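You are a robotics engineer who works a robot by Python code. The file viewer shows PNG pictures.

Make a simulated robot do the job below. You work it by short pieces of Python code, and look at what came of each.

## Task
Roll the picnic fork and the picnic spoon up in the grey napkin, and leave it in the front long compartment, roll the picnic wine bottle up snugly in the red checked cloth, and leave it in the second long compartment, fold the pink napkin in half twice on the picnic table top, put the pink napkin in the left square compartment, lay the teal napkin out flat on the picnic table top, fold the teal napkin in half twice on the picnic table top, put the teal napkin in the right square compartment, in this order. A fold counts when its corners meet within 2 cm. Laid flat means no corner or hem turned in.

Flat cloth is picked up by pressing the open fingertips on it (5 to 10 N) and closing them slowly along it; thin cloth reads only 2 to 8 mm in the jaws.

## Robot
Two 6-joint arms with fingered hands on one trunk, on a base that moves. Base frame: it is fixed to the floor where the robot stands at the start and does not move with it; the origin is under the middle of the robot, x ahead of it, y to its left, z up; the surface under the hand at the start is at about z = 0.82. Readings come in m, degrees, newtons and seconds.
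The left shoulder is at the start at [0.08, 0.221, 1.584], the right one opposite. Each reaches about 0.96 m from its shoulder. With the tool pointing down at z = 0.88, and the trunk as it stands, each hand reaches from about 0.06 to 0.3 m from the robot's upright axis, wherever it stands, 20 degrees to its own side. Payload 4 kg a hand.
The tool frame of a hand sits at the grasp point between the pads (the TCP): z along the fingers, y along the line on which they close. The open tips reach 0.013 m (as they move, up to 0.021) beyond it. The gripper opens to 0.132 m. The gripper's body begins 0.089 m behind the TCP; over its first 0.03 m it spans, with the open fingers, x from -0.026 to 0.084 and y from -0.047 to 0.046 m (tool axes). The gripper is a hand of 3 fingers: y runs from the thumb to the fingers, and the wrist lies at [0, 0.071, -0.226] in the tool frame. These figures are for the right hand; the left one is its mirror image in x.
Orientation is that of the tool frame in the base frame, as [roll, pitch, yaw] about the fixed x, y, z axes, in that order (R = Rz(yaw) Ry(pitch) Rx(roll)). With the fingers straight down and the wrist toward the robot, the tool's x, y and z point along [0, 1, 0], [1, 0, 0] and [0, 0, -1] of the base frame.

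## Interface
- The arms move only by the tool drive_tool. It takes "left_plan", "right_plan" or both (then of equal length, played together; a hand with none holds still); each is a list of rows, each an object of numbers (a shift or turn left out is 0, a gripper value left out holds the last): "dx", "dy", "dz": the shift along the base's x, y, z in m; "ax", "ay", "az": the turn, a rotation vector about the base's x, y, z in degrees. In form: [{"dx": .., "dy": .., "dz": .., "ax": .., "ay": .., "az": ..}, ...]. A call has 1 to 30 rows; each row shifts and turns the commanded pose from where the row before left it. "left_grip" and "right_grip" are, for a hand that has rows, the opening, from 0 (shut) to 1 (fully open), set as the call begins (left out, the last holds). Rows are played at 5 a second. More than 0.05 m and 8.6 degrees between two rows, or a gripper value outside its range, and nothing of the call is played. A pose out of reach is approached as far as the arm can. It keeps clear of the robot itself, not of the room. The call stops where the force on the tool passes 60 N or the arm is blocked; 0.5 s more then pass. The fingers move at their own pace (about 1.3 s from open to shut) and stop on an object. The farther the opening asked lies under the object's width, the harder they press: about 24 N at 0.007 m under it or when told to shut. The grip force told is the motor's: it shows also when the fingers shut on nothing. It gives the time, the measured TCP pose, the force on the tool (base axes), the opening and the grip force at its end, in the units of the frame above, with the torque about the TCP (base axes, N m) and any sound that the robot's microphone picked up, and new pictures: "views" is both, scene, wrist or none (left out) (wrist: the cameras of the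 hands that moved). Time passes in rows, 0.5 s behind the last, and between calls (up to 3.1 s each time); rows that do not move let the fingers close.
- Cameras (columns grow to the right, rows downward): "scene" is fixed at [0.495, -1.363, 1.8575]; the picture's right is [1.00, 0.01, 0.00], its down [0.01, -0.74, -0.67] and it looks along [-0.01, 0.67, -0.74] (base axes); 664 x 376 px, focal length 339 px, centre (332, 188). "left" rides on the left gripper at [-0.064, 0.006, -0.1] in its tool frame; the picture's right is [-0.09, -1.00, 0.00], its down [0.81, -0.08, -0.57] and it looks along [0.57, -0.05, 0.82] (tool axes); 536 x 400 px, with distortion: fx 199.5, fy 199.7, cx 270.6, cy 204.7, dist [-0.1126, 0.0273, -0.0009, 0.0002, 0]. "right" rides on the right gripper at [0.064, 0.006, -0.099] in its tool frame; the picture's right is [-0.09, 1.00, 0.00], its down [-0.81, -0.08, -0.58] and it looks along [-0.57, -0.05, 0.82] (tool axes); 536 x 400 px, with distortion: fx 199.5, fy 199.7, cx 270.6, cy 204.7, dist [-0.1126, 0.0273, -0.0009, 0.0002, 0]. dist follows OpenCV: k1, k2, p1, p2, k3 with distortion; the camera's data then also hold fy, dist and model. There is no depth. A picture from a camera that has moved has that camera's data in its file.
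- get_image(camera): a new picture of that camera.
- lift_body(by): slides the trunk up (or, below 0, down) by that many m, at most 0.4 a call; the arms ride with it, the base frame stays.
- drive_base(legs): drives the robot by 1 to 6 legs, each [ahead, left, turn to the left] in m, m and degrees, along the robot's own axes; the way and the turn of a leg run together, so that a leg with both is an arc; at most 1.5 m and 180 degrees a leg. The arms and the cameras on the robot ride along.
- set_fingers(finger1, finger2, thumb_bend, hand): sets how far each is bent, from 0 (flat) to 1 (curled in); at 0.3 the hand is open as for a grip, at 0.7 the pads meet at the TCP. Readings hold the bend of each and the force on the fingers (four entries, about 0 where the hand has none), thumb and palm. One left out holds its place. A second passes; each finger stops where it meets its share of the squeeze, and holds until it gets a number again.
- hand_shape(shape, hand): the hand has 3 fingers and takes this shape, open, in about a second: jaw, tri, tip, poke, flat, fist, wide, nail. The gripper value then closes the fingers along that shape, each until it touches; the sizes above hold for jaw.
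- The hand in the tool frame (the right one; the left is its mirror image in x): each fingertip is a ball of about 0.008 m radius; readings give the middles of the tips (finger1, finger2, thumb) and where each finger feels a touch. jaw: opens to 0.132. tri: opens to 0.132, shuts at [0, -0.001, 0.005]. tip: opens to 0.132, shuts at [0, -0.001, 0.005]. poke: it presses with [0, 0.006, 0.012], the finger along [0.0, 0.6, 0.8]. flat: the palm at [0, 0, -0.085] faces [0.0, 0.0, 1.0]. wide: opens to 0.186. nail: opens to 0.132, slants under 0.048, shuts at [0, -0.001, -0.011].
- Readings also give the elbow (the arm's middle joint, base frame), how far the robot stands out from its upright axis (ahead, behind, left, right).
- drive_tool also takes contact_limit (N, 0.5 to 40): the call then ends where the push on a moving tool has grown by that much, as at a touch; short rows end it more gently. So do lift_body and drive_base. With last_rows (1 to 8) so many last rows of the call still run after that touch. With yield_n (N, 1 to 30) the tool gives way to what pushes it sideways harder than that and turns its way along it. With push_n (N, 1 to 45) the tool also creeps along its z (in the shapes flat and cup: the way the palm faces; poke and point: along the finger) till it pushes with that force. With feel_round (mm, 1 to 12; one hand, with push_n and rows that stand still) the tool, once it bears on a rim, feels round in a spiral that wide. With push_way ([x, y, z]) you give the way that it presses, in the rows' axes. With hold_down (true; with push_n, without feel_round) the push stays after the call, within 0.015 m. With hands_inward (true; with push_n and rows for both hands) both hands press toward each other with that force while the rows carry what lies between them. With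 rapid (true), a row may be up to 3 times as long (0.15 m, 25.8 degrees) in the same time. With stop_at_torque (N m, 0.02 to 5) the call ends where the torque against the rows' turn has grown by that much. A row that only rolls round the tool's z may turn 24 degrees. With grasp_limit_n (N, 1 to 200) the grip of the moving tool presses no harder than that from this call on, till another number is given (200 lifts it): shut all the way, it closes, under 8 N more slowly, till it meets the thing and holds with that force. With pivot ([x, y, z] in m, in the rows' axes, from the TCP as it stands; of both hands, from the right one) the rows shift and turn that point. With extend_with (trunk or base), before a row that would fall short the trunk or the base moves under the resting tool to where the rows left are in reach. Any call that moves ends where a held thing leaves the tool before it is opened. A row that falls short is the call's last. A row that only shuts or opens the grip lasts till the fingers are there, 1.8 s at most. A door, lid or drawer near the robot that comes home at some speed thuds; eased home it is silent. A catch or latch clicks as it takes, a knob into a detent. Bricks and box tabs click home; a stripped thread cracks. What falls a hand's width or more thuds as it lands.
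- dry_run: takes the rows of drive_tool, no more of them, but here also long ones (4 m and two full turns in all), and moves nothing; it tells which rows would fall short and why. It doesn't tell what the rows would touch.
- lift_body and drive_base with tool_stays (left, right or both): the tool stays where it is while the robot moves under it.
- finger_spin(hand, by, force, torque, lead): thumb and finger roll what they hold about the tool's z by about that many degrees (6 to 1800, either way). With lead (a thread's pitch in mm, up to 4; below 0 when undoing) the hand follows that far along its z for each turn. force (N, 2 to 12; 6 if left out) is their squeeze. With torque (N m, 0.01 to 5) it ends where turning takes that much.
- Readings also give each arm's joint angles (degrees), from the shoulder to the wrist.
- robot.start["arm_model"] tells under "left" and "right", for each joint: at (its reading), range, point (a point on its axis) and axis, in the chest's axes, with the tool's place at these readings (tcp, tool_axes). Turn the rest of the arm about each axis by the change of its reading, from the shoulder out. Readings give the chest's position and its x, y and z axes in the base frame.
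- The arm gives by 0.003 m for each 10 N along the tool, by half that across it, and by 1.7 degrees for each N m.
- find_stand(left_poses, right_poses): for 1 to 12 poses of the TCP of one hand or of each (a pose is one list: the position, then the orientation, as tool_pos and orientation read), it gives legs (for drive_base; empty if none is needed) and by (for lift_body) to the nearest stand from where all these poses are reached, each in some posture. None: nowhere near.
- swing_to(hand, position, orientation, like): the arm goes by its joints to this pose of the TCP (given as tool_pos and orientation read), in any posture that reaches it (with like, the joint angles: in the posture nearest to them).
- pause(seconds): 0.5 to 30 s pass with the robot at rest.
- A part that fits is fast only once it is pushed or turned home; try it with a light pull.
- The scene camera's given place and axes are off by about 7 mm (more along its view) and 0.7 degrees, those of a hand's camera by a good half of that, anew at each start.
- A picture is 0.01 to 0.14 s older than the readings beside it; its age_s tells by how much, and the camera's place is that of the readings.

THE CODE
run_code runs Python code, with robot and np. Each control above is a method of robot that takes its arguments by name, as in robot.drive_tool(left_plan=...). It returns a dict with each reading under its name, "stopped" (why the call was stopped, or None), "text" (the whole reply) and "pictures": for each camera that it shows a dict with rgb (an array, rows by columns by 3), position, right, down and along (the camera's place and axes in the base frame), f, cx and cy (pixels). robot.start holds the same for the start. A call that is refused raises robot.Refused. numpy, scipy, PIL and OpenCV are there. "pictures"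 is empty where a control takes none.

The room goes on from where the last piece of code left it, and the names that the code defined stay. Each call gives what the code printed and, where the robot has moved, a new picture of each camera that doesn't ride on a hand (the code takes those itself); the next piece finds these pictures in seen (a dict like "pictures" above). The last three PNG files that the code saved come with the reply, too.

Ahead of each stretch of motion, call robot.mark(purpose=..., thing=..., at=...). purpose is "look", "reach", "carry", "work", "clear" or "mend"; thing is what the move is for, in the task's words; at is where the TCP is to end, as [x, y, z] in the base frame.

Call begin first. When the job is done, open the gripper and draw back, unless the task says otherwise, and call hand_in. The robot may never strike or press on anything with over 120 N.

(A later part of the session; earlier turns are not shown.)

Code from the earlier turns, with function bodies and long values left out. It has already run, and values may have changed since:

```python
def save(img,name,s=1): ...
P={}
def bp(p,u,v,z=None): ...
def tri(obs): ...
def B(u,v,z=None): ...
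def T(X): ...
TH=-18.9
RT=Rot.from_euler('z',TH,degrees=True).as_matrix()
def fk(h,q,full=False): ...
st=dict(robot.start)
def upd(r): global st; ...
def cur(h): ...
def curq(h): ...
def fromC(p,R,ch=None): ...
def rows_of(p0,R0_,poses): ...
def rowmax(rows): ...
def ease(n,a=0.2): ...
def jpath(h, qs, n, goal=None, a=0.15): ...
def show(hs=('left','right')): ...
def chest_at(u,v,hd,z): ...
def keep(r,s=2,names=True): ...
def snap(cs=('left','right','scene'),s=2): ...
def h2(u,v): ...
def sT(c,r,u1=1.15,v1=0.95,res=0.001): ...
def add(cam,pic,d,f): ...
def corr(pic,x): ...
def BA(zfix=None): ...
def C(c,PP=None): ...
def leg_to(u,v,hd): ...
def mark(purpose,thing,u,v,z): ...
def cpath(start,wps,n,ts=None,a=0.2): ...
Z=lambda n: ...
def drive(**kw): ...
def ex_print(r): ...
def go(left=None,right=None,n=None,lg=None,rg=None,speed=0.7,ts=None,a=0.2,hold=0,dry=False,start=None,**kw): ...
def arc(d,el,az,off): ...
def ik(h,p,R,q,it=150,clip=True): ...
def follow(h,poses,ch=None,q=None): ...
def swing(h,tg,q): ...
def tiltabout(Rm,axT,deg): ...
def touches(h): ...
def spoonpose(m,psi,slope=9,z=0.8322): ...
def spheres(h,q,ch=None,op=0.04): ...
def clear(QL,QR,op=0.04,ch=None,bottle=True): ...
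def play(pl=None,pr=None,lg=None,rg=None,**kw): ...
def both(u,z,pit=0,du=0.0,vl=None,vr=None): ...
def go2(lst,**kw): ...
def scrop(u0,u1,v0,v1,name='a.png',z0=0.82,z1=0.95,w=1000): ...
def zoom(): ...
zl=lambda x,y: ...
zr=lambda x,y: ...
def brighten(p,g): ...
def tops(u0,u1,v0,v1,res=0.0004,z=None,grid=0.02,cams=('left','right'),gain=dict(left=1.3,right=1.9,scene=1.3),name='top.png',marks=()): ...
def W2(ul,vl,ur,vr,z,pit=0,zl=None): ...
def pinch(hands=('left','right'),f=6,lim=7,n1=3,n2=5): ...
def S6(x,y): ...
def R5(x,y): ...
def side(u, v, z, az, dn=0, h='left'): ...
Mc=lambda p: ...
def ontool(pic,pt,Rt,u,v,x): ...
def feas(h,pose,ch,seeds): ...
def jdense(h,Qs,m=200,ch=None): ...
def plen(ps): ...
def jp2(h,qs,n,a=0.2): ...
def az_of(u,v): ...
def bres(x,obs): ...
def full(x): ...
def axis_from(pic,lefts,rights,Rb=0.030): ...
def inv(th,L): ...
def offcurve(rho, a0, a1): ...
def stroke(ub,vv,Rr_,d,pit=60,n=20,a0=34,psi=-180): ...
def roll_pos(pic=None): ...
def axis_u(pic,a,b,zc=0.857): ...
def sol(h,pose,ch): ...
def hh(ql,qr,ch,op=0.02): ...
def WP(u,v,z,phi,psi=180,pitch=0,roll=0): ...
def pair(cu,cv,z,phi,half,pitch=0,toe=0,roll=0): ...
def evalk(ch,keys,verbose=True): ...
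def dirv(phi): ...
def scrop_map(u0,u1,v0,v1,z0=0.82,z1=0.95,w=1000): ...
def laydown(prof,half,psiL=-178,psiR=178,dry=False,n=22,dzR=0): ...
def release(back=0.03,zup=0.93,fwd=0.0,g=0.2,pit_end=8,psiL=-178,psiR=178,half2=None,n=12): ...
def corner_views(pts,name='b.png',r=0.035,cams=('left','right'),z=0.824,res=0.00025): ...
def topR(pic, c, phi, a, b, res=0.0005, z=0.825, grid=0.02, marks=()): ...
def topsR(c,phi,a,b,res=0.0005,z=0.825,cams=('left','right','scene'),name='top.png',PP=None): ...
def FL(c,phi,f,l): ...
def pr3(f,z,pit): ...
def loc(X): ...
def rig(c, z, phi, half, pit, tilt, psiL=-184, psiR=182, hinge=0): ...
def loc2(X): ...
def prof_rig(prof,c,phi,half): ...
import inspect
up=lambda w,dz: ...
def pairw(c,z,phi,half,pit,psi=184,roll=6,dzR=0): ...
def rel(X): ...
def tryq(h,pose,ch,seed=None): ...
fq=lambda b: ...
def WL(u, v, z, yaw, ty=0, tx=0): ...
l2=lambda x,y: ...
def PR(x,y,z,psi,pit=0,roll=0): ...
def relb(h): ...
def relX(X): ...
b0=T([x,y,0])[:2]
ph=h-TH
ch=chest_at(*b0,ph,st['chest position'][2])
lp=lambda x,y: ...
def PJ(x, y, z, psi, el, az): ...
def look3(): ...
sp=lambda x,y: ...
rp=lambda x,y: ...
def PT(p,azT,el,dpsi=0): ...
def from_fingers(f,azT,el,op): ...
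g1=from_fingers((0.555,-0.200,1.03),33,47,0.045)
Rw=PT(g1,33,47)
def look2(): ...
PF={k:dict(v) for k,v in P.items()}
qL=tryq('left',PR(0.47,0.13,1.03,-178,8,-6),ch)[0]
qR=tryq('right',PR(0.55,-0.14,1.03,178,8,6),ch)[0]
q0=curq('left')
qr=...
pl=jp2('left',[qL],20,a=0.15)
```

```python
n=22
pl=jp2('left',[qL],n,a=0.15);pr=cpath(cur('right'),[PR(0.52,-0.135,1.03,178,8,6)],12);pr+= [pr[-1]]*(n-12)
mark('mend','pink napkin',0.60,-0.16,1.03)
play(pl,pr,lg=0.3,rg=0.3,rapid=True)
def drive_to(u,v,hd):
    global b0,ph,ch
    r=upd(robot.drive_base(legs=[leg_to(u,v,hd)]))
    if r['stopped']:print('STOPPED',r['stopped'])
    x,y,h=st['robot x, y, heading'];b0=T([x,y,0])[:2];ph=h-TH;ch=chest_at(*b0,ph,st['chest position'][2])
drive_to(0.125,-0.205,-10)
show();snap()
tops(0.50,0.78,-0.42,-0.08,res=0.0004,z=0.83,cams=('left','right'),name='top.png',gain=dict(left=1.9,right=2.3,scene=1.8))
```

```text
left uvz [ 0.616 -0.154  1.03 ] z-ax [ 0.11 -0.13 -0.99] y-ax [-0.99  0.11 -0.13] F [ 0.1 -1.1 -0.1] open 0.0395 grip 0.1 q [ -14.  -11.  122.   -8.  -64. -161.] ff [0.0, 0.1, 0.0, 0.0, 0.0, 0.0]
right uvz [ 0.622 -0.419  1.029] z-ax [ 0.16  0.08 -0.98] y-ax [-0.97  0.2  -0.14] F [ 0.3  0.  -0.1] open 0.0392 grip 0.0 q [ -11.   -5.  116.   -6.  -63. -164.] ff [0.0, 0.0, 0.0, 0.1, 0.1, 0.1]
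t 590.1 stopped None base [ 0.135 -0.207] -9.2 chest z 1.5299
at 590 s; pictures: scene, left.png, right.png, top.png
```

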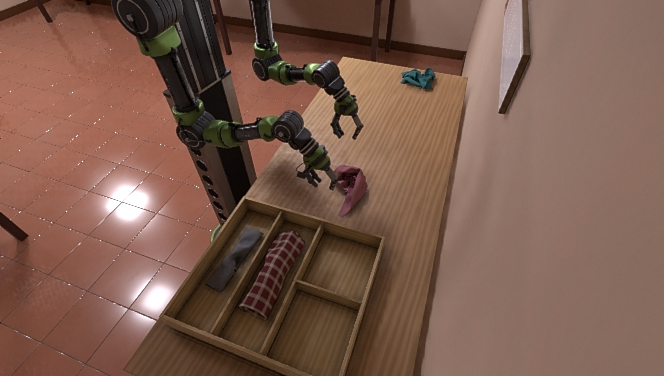

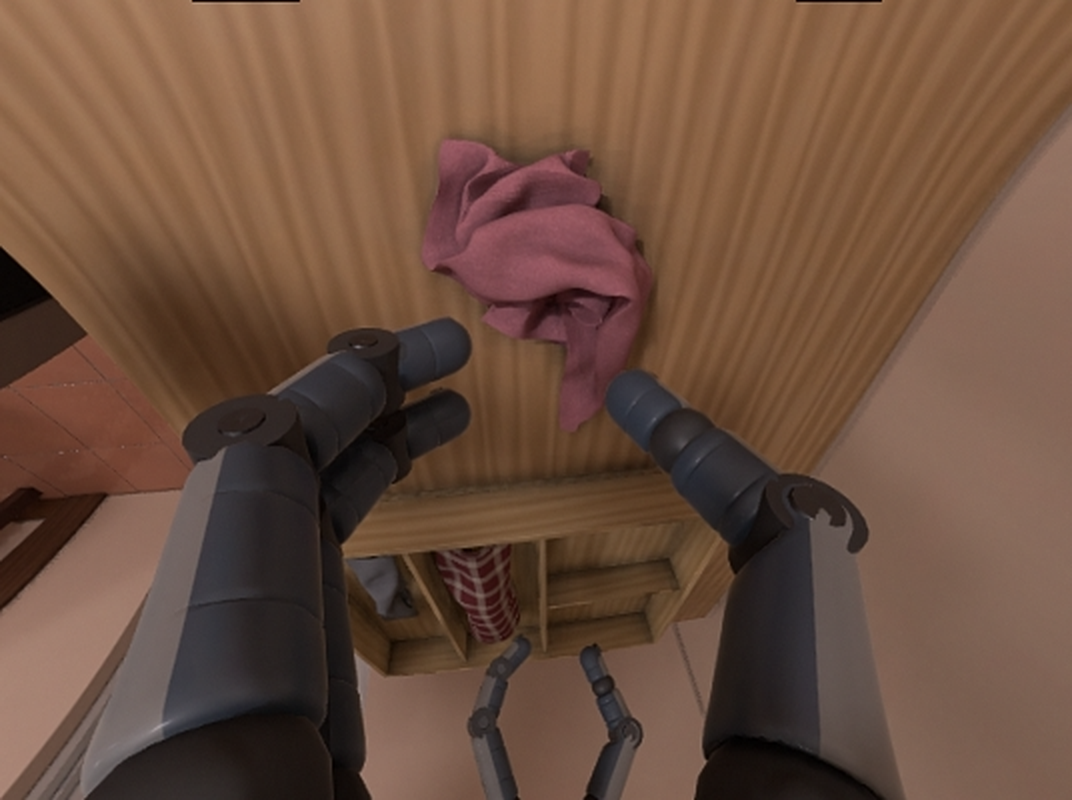

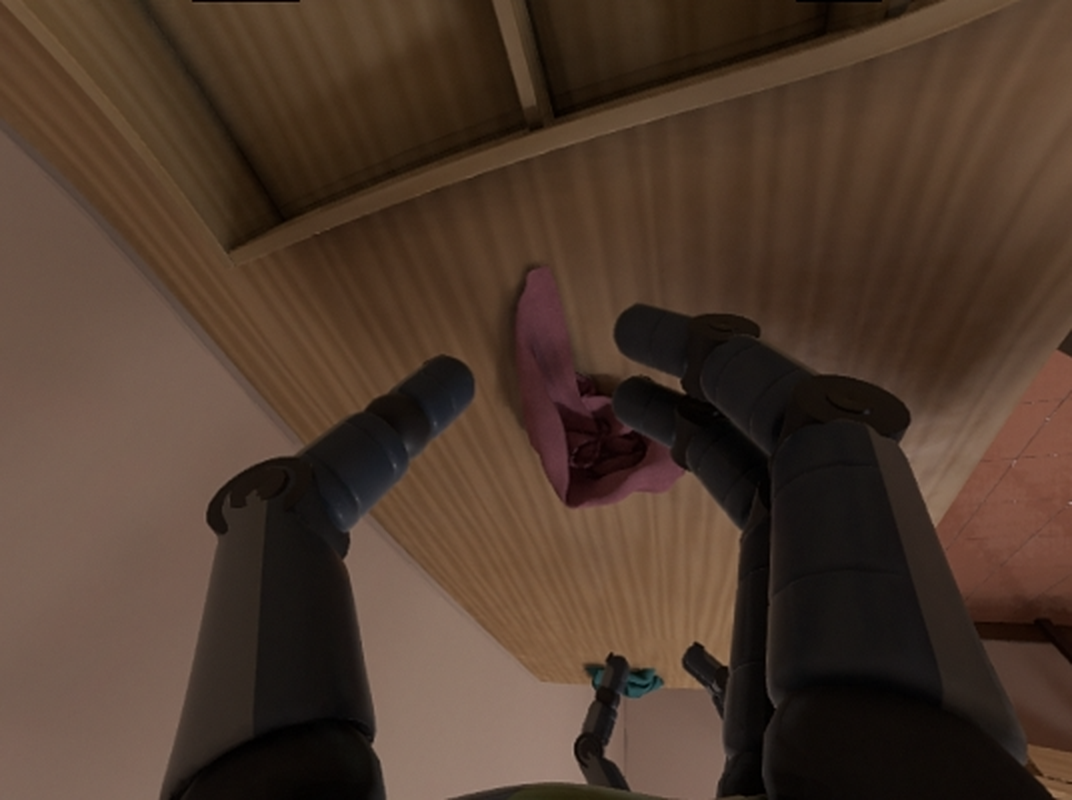

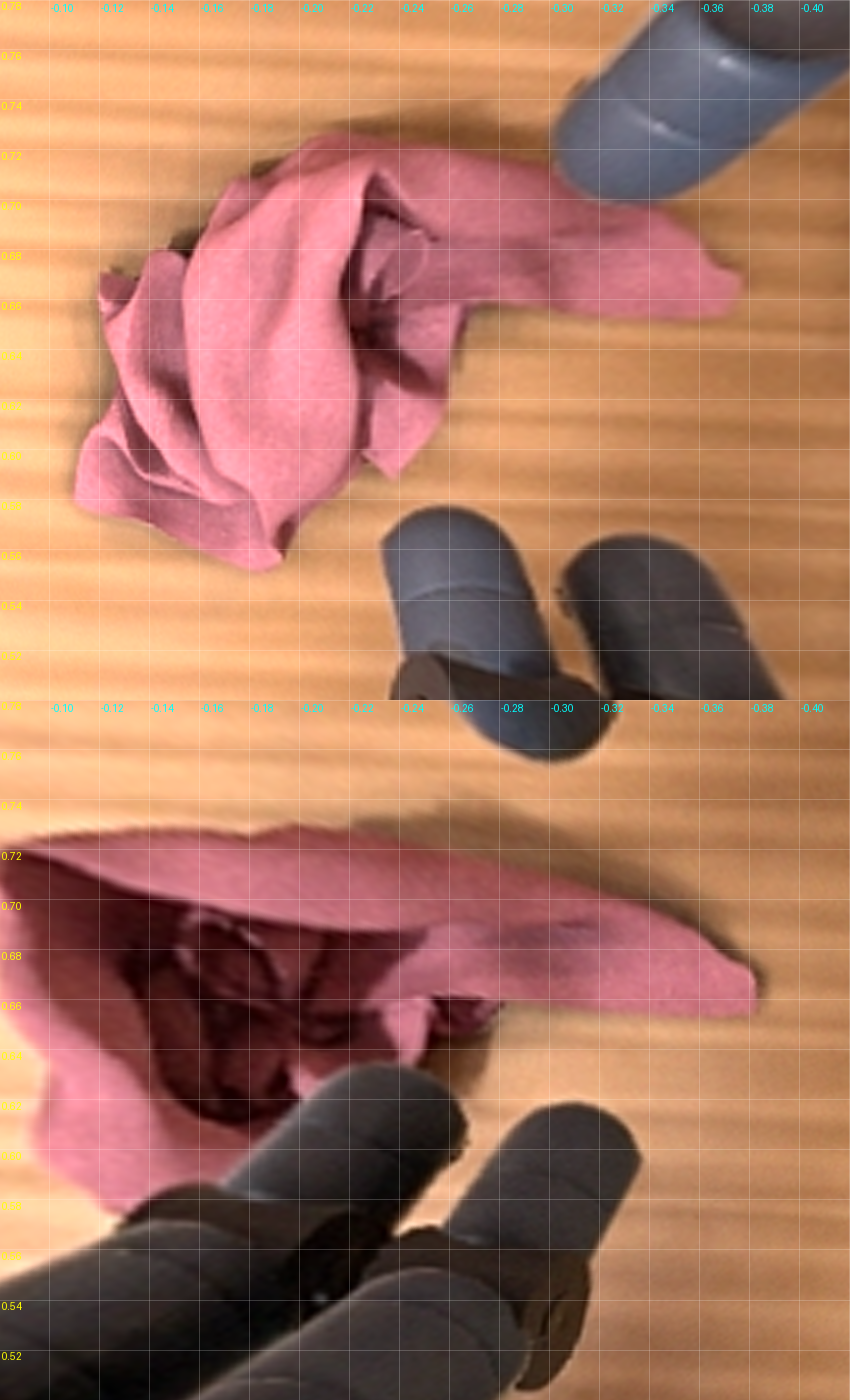

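```python
save(np.clip(P['left']['rgb'][60:225,200:335]*2.0,0,255).astype(np.uint8),'left.png',7)
save(np.clip(P['right']['rgb'][125:265,245:360][::-1,::-1]*2.6,0,255).astype(np.uint8),'right.png',8)
lp=lambda x,y:h2(x,y)
X,e=tri([(C('left'),*h2(631,300)),(C('right'),*h2(567,506))]);print('peak',T(X).round(3),np.round(e,4));pk=T(X)
X,e=tri([(C('left'),*h2(571,431)),(C('right'),*h2(545,266))]);print('tip',T(X).round(3),np.round(e,4));print(np.linalg.norm(T(X)-pk))
m=scrop_map(0.48,0.76,-0.42,-0.08,z1=0.92)
for a_,b_ in(((430,268),(428,400)),((481,318),(485,460)),((481,318),(510,450)),((443,140),(560,275))):
    X,e=tri([(C('left'),*h2(*a_)),(C('scene',PF),*m(*b_))]);print(a_,T(X).round(3),np.round(e,4),np.linalg.norm(T(X)-pk).round(3))
```

```text
peak [ 0.684 -0.189  0.908] [0.001 0.001]
tip [ 0.663 -0.38   0.825] [0.004 0.004]
0.20957182567077026
(430, 268) [ 0.556 -0.194  0.822] [0.001 0.001] 0.154
(481, 318) [ 0.592 -0.232  0.837] [0.003 0.003] 0.124
(481, 318) [ 0.597 -0.228  0.842] [0.007 0.007] 0.116
(443, 140) [ 0.582 -0.11   0.825] [0.004 0.004] 0.153
at 590 s; pictures: left.png, right.png
```

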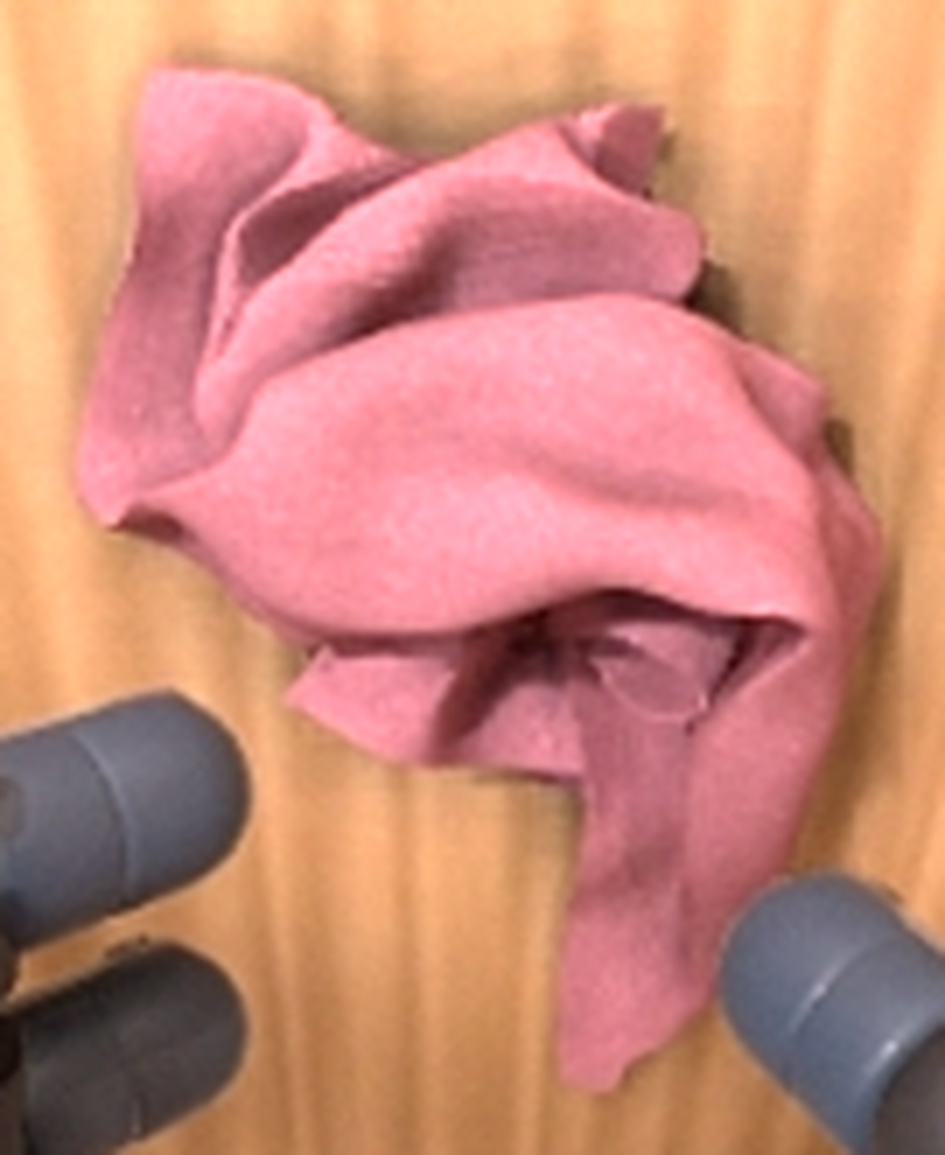

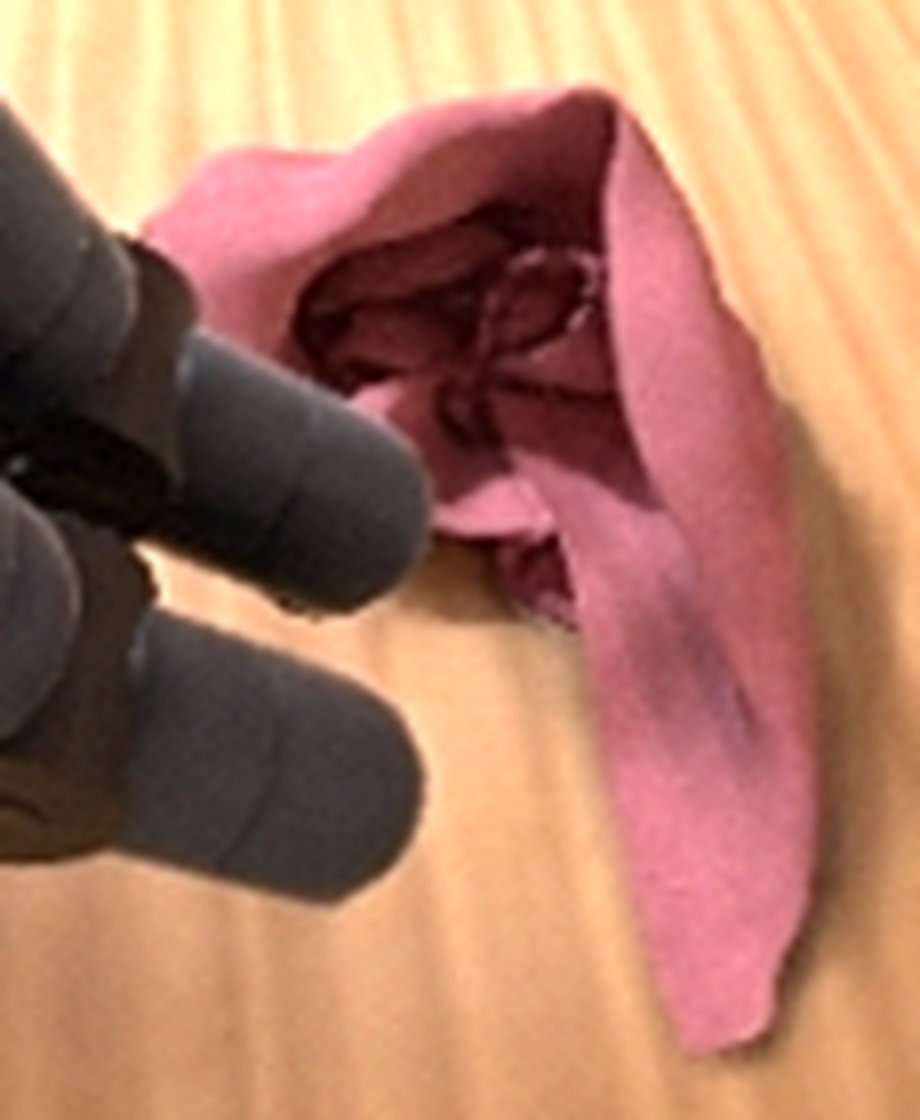

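```python
Lh=WP(0.602,-0.226,0.895,ph,-176,3,-6);Rh=WP(0.672,-0.352,0.89,ph,186,2,6)
evalk(ch,[(Lh,Rh),(WP(0.602,-0.232,0.836,ph,-176,3,-5),WP(0.672,-0.352,0.836,ph,186,0,5))])
mark('mend','pink napkin',0.602,-0.226,0.895)
go(Lh,Rh,n=9,lg=0.33,rg=0.42)
show();snap()
save(np.clip(P['left']['rgb'][90:290,170:370]*2.0,0,255).astype(np.uint8),'left.png',5)
save(np.clip(P['right']['rgb'][90:310,170:380]*2.4,0,255).astype(np.uint8),'right.png',5)
```

```text
[-26, -7, 97, -20, -51, -140] [-19, 6, 82, -6, -45, -163] hh 0.070
     [-28, -4, 84, -26, -43, -133] [-19, 9, 69, -7, -38, -161] hh 0.063
left uvz [ 0.601 -0.227  0.895] z-ax [ 0.04 -0.11 -0.99] y-ax [-1.    0.09 -0.05] F [0.  0.2 0.1] open 0.0432 grip 0.0 q [ -26.   -7.   97.  -21.  -51. -140.] ff [0.1, 0.1, 0.1, 0.0, 0.0, 0.1]
right uvz [ 0.673 -0.353  0.891] z-ax [ 0.05  0.09 -0.99] y-ax [-1.    0.06 -0.05] F [ 0.4 -0.7  0.4] open 0.0552 grip 0.1 q [ -18.    6.   83.   -6.  -46. -163.] ff [0.1, 0.0, 0.0, 0.0, 0.1, 0.0]
t 592.3 stopped None base [ 0.135 -0.207] -9.2 chest z 1.5308
at 592 s; pictures: scene, left.png, right.png
```

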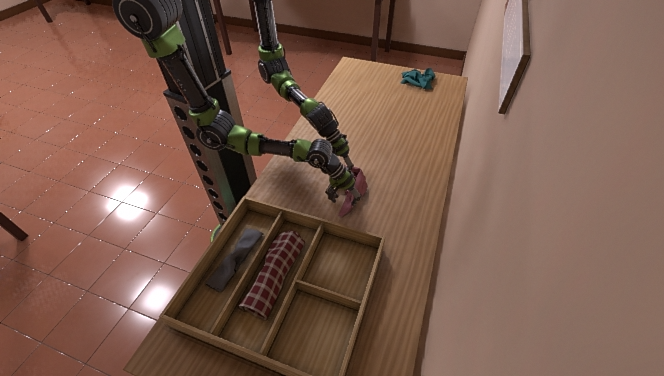

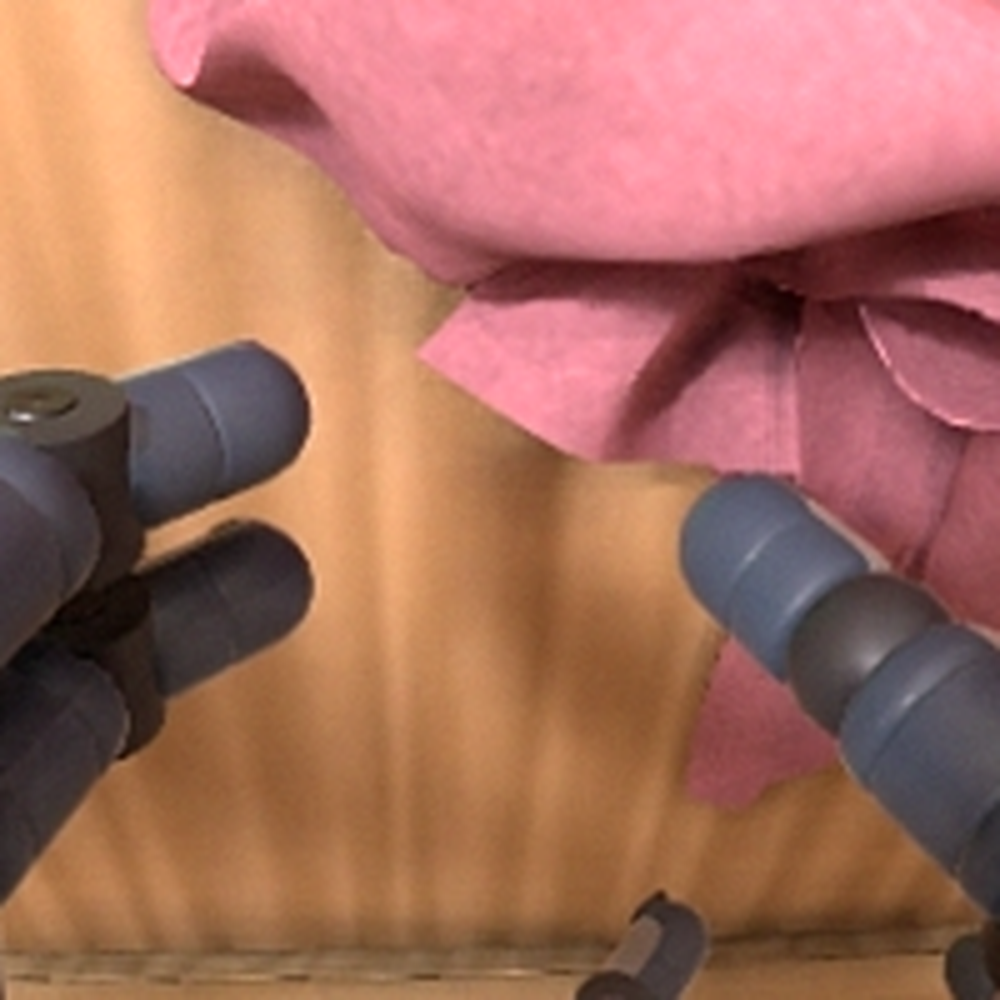

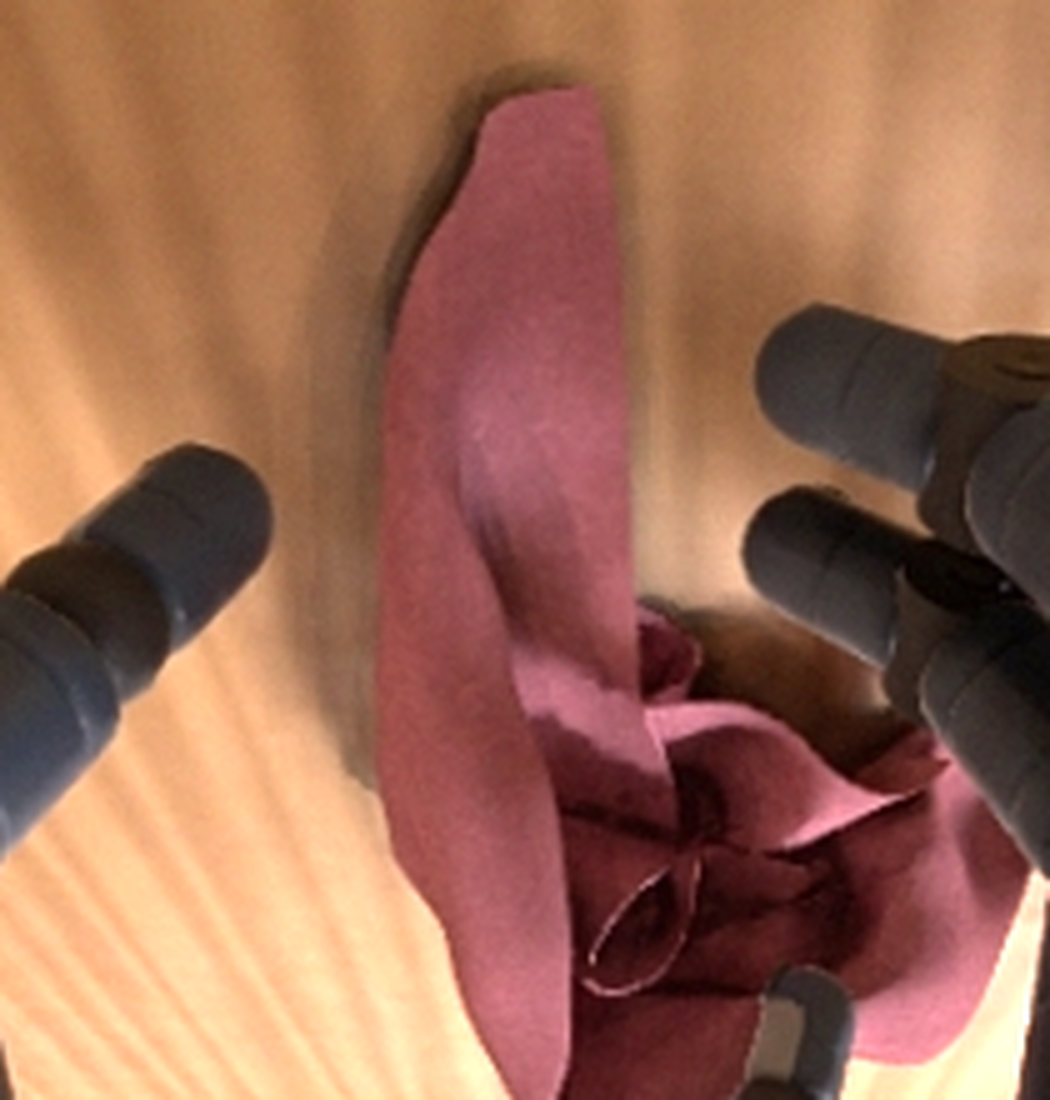

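```python
lp=lambda x,y:(170+(x+.5)/5-.5,90+(y+.5)/5-.5)
for nm,a_,b_ in(('corner',(418,355),(920,795)),('ridge',(600,460),(750,705)),('tip',(690,795),(592,86)),('tip2',(735,808),(490,112))):
    X,e=tri([(C('left'),*lp(*a_)),(C('right'),*lp(*b_))]);print(nm,T(X).round(3),np.round(e,4))
for q in((612,200),(625,330),(460,200),(395,330)):print(q,T(bp(C('right'),*lp(*q),0.825)).round(3))
Lf=WL(0.605,-0.241,0.8385,12,-4,-2);Rf=WL(0.683,-0.351,0.8385,-5,3,-2)
evalk(ch,[(Lf,Rf)])
```

```text
corner [ 0.594 -0.227  0.847] [0.003 0.003]
ridge [ 0.629 -0.254  0.837] [0.006 0.006]
tip [ 0.658 -0.38   0.821] [0.001 0.001]
tip2 [ 0.672 -0.38   0.826] [0.001 0.001]
(612, 200) [ 0.655 -0.363  0.825]
(625, 330) [ 0.655 -0.34   0.825]
(460, 200) [ 0.68  -0.367  0.825]
(395, 330) [ 0.696 -0.345  0.825]
     [-35, 2, 78, -43, -61, -109] [-20, 14, 64, -12, -42, -157] hh 0.010
at 592 s; pictures: none, as the robot has not moved
```

```python
Lf=WL(0.606,-0.241,0.838,8,-3,4);Rf=WL(0.682,-0.350,0.838,-5,3,-3)
evalk(ch,[(Lf,Rf)])
mark('mend','pink napkin',0.606,-0.241,0.838)
go([WL(0.598,-0.241,0.868,6,-1,5),WL(0.598,-0.241,0.845,8,-3,4),Lf],[up(Rf,0.03),up(Rf,0.008),Rf],n=8,lg=0.33,rg=0.25,ts=[0,1,2,3])
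show();snap()
save(np.clip(P['left']['rgb'][110:290,170:370]*2.0,0,255).astype(np.uint8),'left.png',4.5)
save(np.clip(P['right']['rgb'][110:310,170:380]*2.4,0,255).astype(np.uint8),'right.png',4.5)
```

```text
[-32, -1, 81, -37, -53, -114] [-20, 13, 65, -10, -42, -158] hh 0.039
left uvz [ 0.607 -0.241  0.838] z-ax [ 0.06 -0.06 -1.  ] y-ax [-0.99 -0.14 -0.05] F [-0.1 -0.   0.2] open 0.0432 grip 0.0 q [ -32.   -1.   82.  -37.  -53. -114.] ff [0.1, 0.0, 0.1, 0.1, 0.1, 0.1]
right uvz [ 0.681 -0.351  0.838] z-ax [-0.05  0.06 -1.  ] y-ax [-0.99  0.09  0.05] F [ 0.3  0.5 -0.5] open 0.0322 grip 0.0 q [ -19.   13.   66.  -10.  -42. -158.] ff [0.1, 0.0, 0.0, 0.1, 0.0, 0.0]
t 594.2 stopped None base [ 0.135 -0.207] -9.2 chest z 1.5308
at 594 s; pictures: scene, left.png, right.png
```

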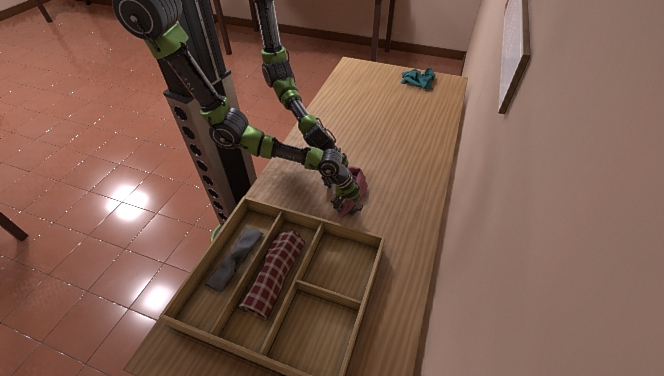

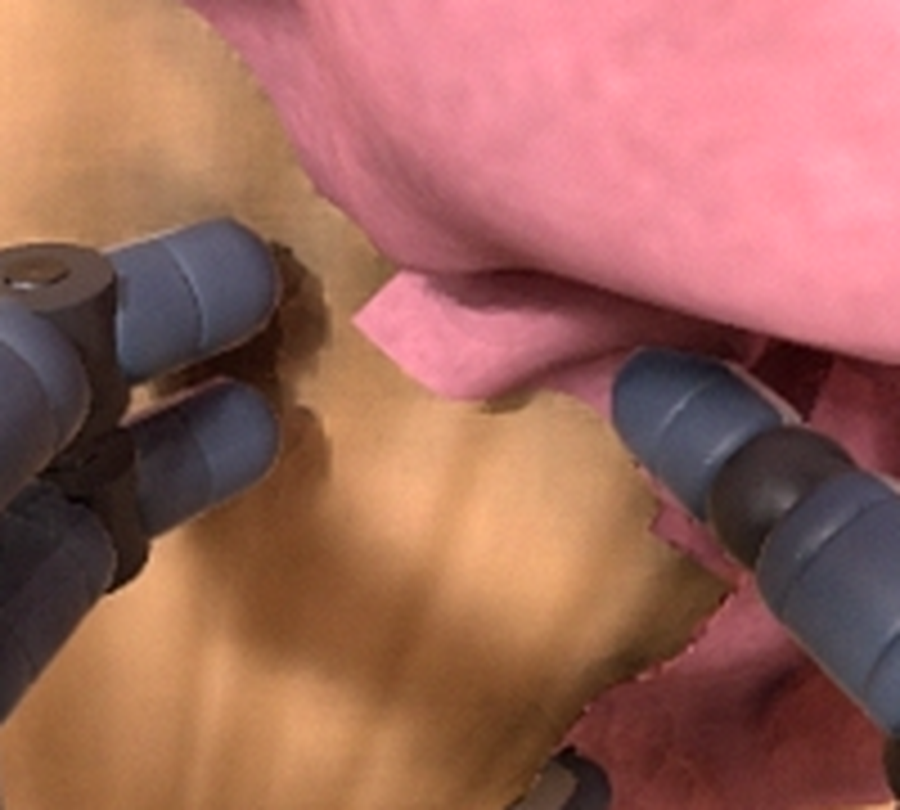

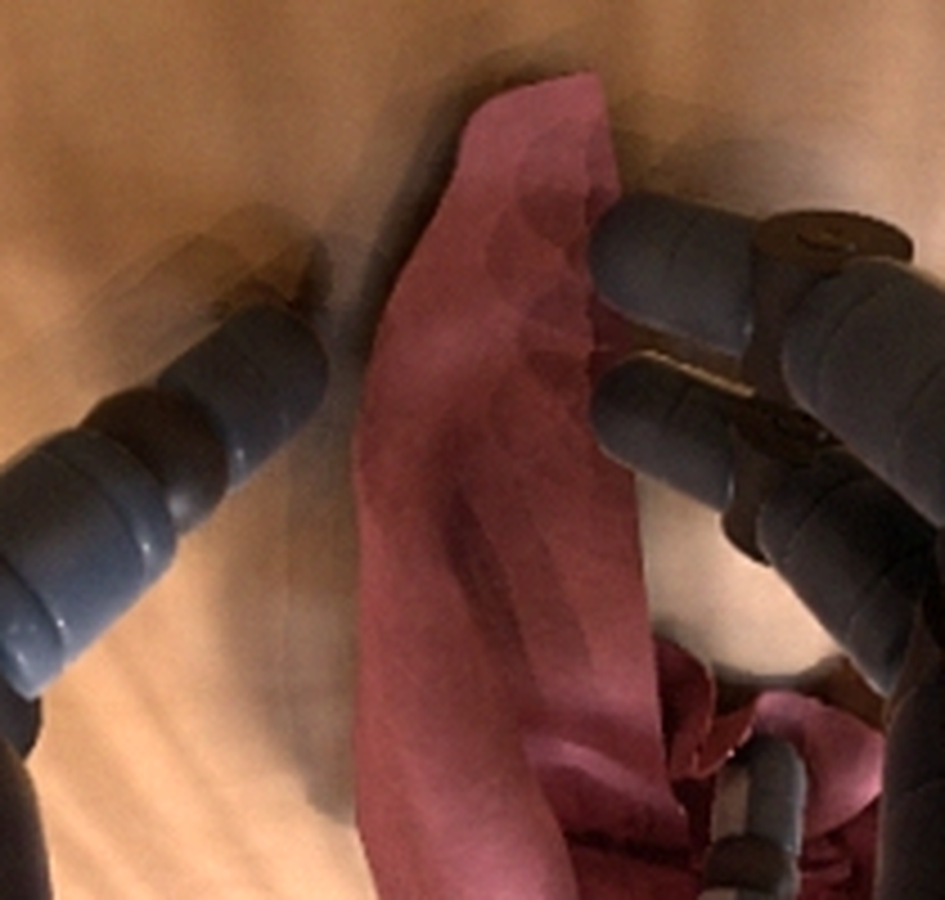

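```python
Lf=WL(0.611,-0.2365,0.8365,8,-3,4);Rf=WL(0.682,-0.350,0.8355,-5,2,-2)
go(Lf,Rf,n=2,lg=0.27)
pinch(f=4,n1=2,n2=6)
show();snap()
save(np.clip(P['left']['rgb'][110:290,170:370]*2.0,0,255).astype(np.uint8),'left.png',4.5)
save(np.clip(P['right']['rgb'][110:310,170:380]*2.4,0,255).astype(np.uint8),'right.png',4.5)
```

```text
pressed [(array([ 0.611, -0.235,  0.837]), 4.4), (array([ 0.683, -0.349,  0.836]), 2.9)]
left uvz [ 0.611 -0.236  0.837] z-ax [ 0.06 -0.06 -1.  ] y-ax [-0.99 -0.14 -0.05] F [-1.9  1.2  7.1] open 0.0 grip 0.0 q [ -31.   -1.   81.  -37.  -52. -115.] ff [5.8, 0.1, 0.0, 0.0, 0.1, 0.0]
right uvz [ 0.681 -0.35   0.836] z-ax [-0.03  0.04 -1.  ] y-ax [-1.    0.08  0.04] F [0.4 0.3 3.9] open 0.0 grip 7.2 q [ -20.   13.   65.  -12.  -41. -157.] ff [0.1, 0.1, 0.1, 0.0, 0.1, 0.1]
t 598.7 stopped None base [ 0.135 -0.207] -9.2 chest z 1.5304
at 599 s; pictures: scene, left.png, right.png
```

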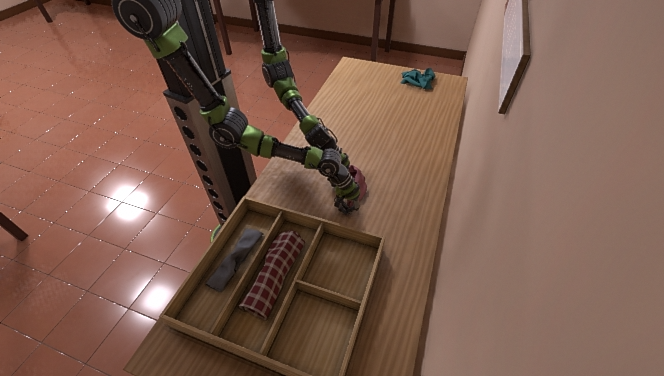

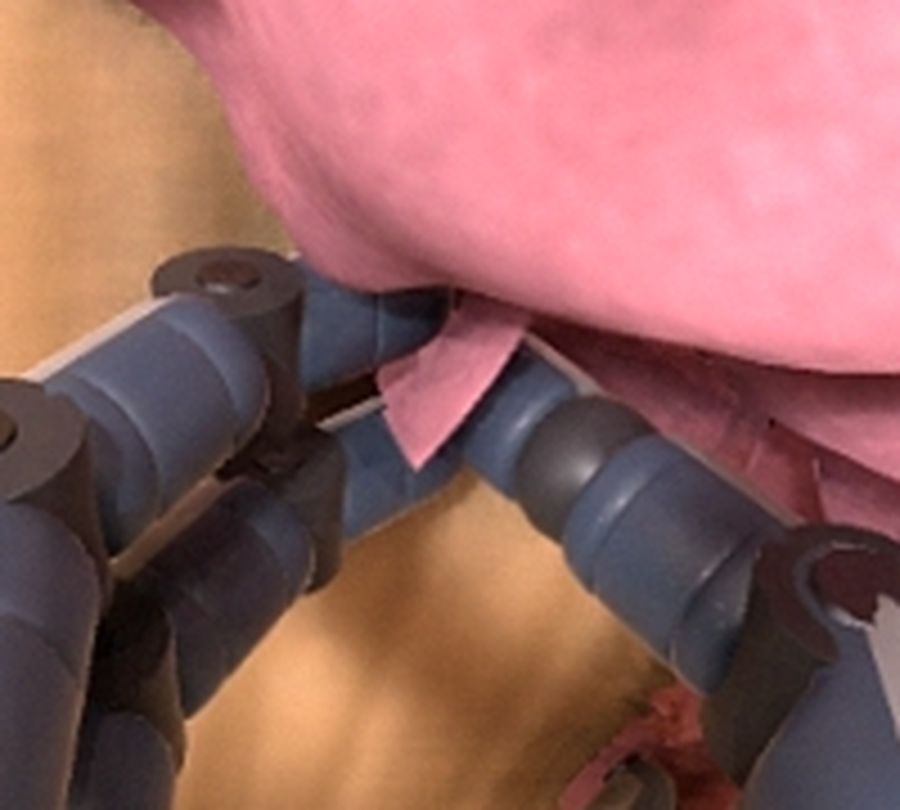

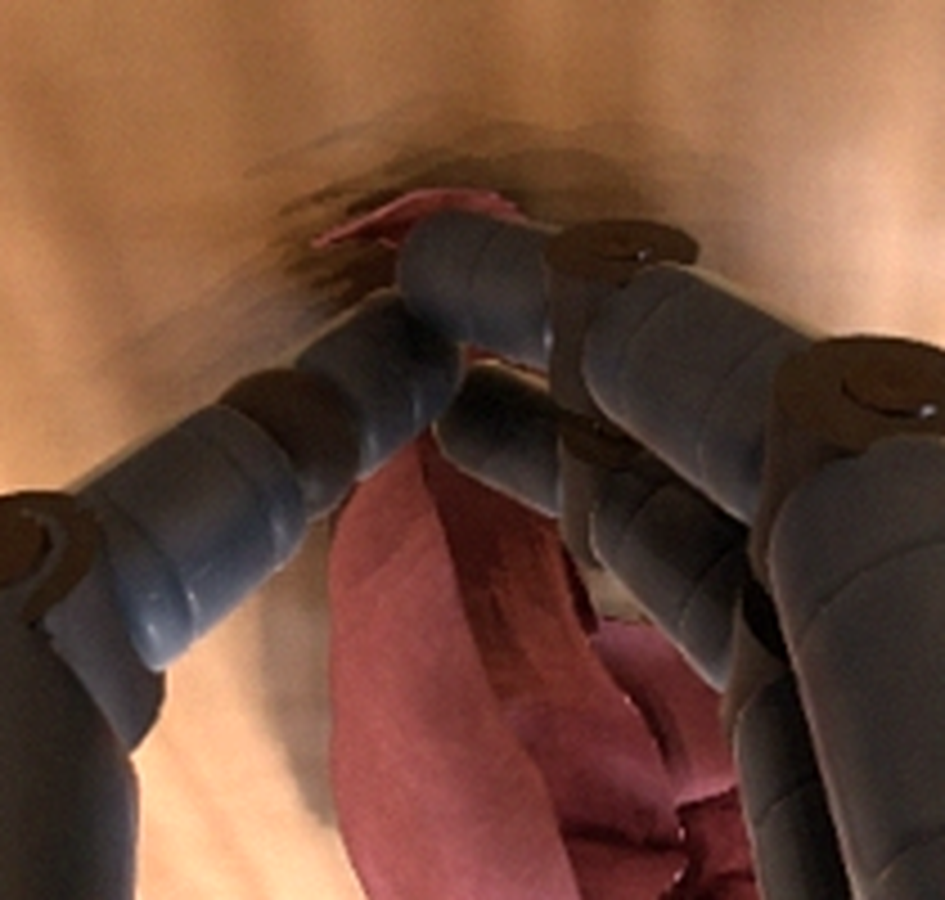

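```python
drive(left_plan=[dict(dz=0.001),dict(dz=0.001),dict(dz=0.008),dict(dz=0.012),dict(dz=0.006)],right_plan=[dict(dz=0.0),dict(dz=0.001),dict(dz=0.006),dict(dz=0.009),dict(dz=0.004)],left_grip=0,right_grip=0,grasp_limit_n=18)
show();snap()
save(np.clip(P['left']['rgb'][110:290,170:370]*2.0,0,255).astype(np.uint8),'left.png',4.5)
save(np.clip(P['right']['rgb'][110:310,170:380]*2.4,0,255).astype(np.uint8),'right.png',4.5)
```

```text
left uvz [ 0.612 -0.236  0.862] z-ax [ 0.06 -0.06 -1.  ] y-ax [-0.99 -0.14 -0.05] F [-0.5 -1.1  0.2] open 0.0 grip 18.3 q [ -31.   -2.   86.  -35.  -56. -118.] ff [0.0, 0.0, 0.0, 0.1, 0.0, 0.0]
right uvz [ 0.681 -0.35   0.855] z-ax [-0.03  0.04 -1.  ] y-ax [-1.    0.08  0.04] F [-0.7  0.8 -0.3] open 0.0 grip 18.0 q [ -20.   12.   70.  -11.  -45. -158.] ff [0.0, 0.0, 0.0, 0.1, 0.1, 0.1]
t 600.4 stopped None base [ 0.135 -0.207] -9.2 chest z 1.5307
at 602 s; pictures: scene, left.png, right.png
```

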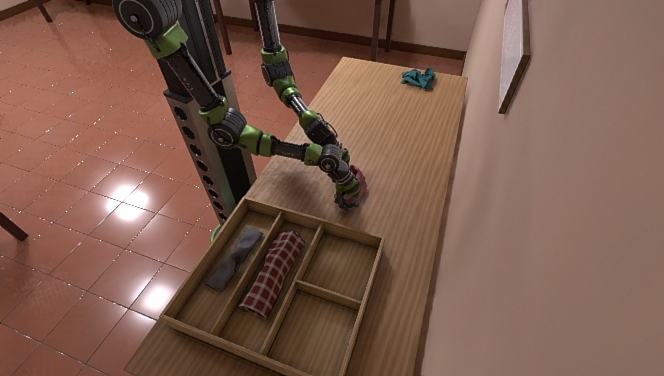

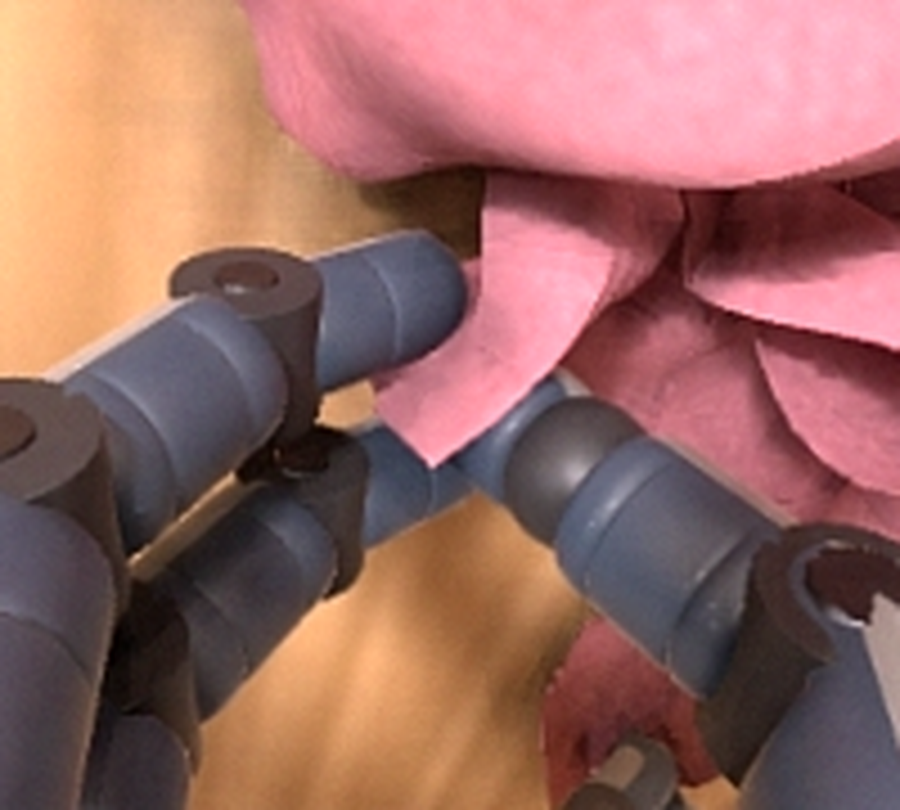

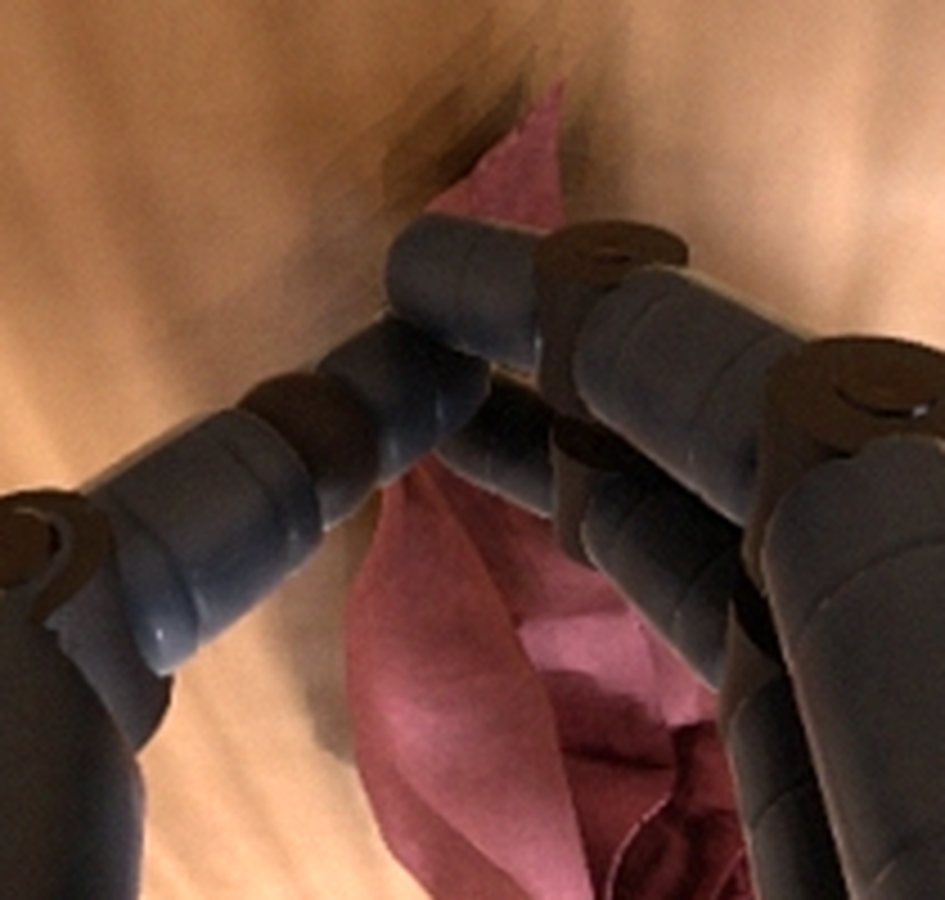

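```python
mark('mend','pink napkin',0.682,-0.345,0.852)
go(None,WL(0.682,-0.346,0.852,-5,1,-2),n=3,rg=0.45)
show(('right',));snap()
save(np.clip(P['left']['rgb'][200:340,240:380]*2.0,0,255).astype(np.uint8),'left.png',6)
save(np.clip(P['right']['rgb'][110:310,170:380]*2.4,0,255).astype(np.uint8),'right.png',4.5)
corner_views([(0.68,-0.345)],r=0.05,cams=('right',),z=0.827,res=0.00015)
```

```text
right uvz [ 0.683 -0.345  0.852] z-ax [-0.02  0.04 -1.  ] y-ax [-1.    0.09  0.02] F [-0.2  1.1 -0.4] open 0.0587 grip 0.1 q [ -21.   12.   69.  -13.  -44. -156.] ff [0.0, 0.0, 0.0, 0.0, 0.0, 0.1]
t 603.4 stopped None base [ 0.135 -0.207] -9.2 chest z 1.5307
at 604 s; pictures: scene, left.png, right.png, b.png
```

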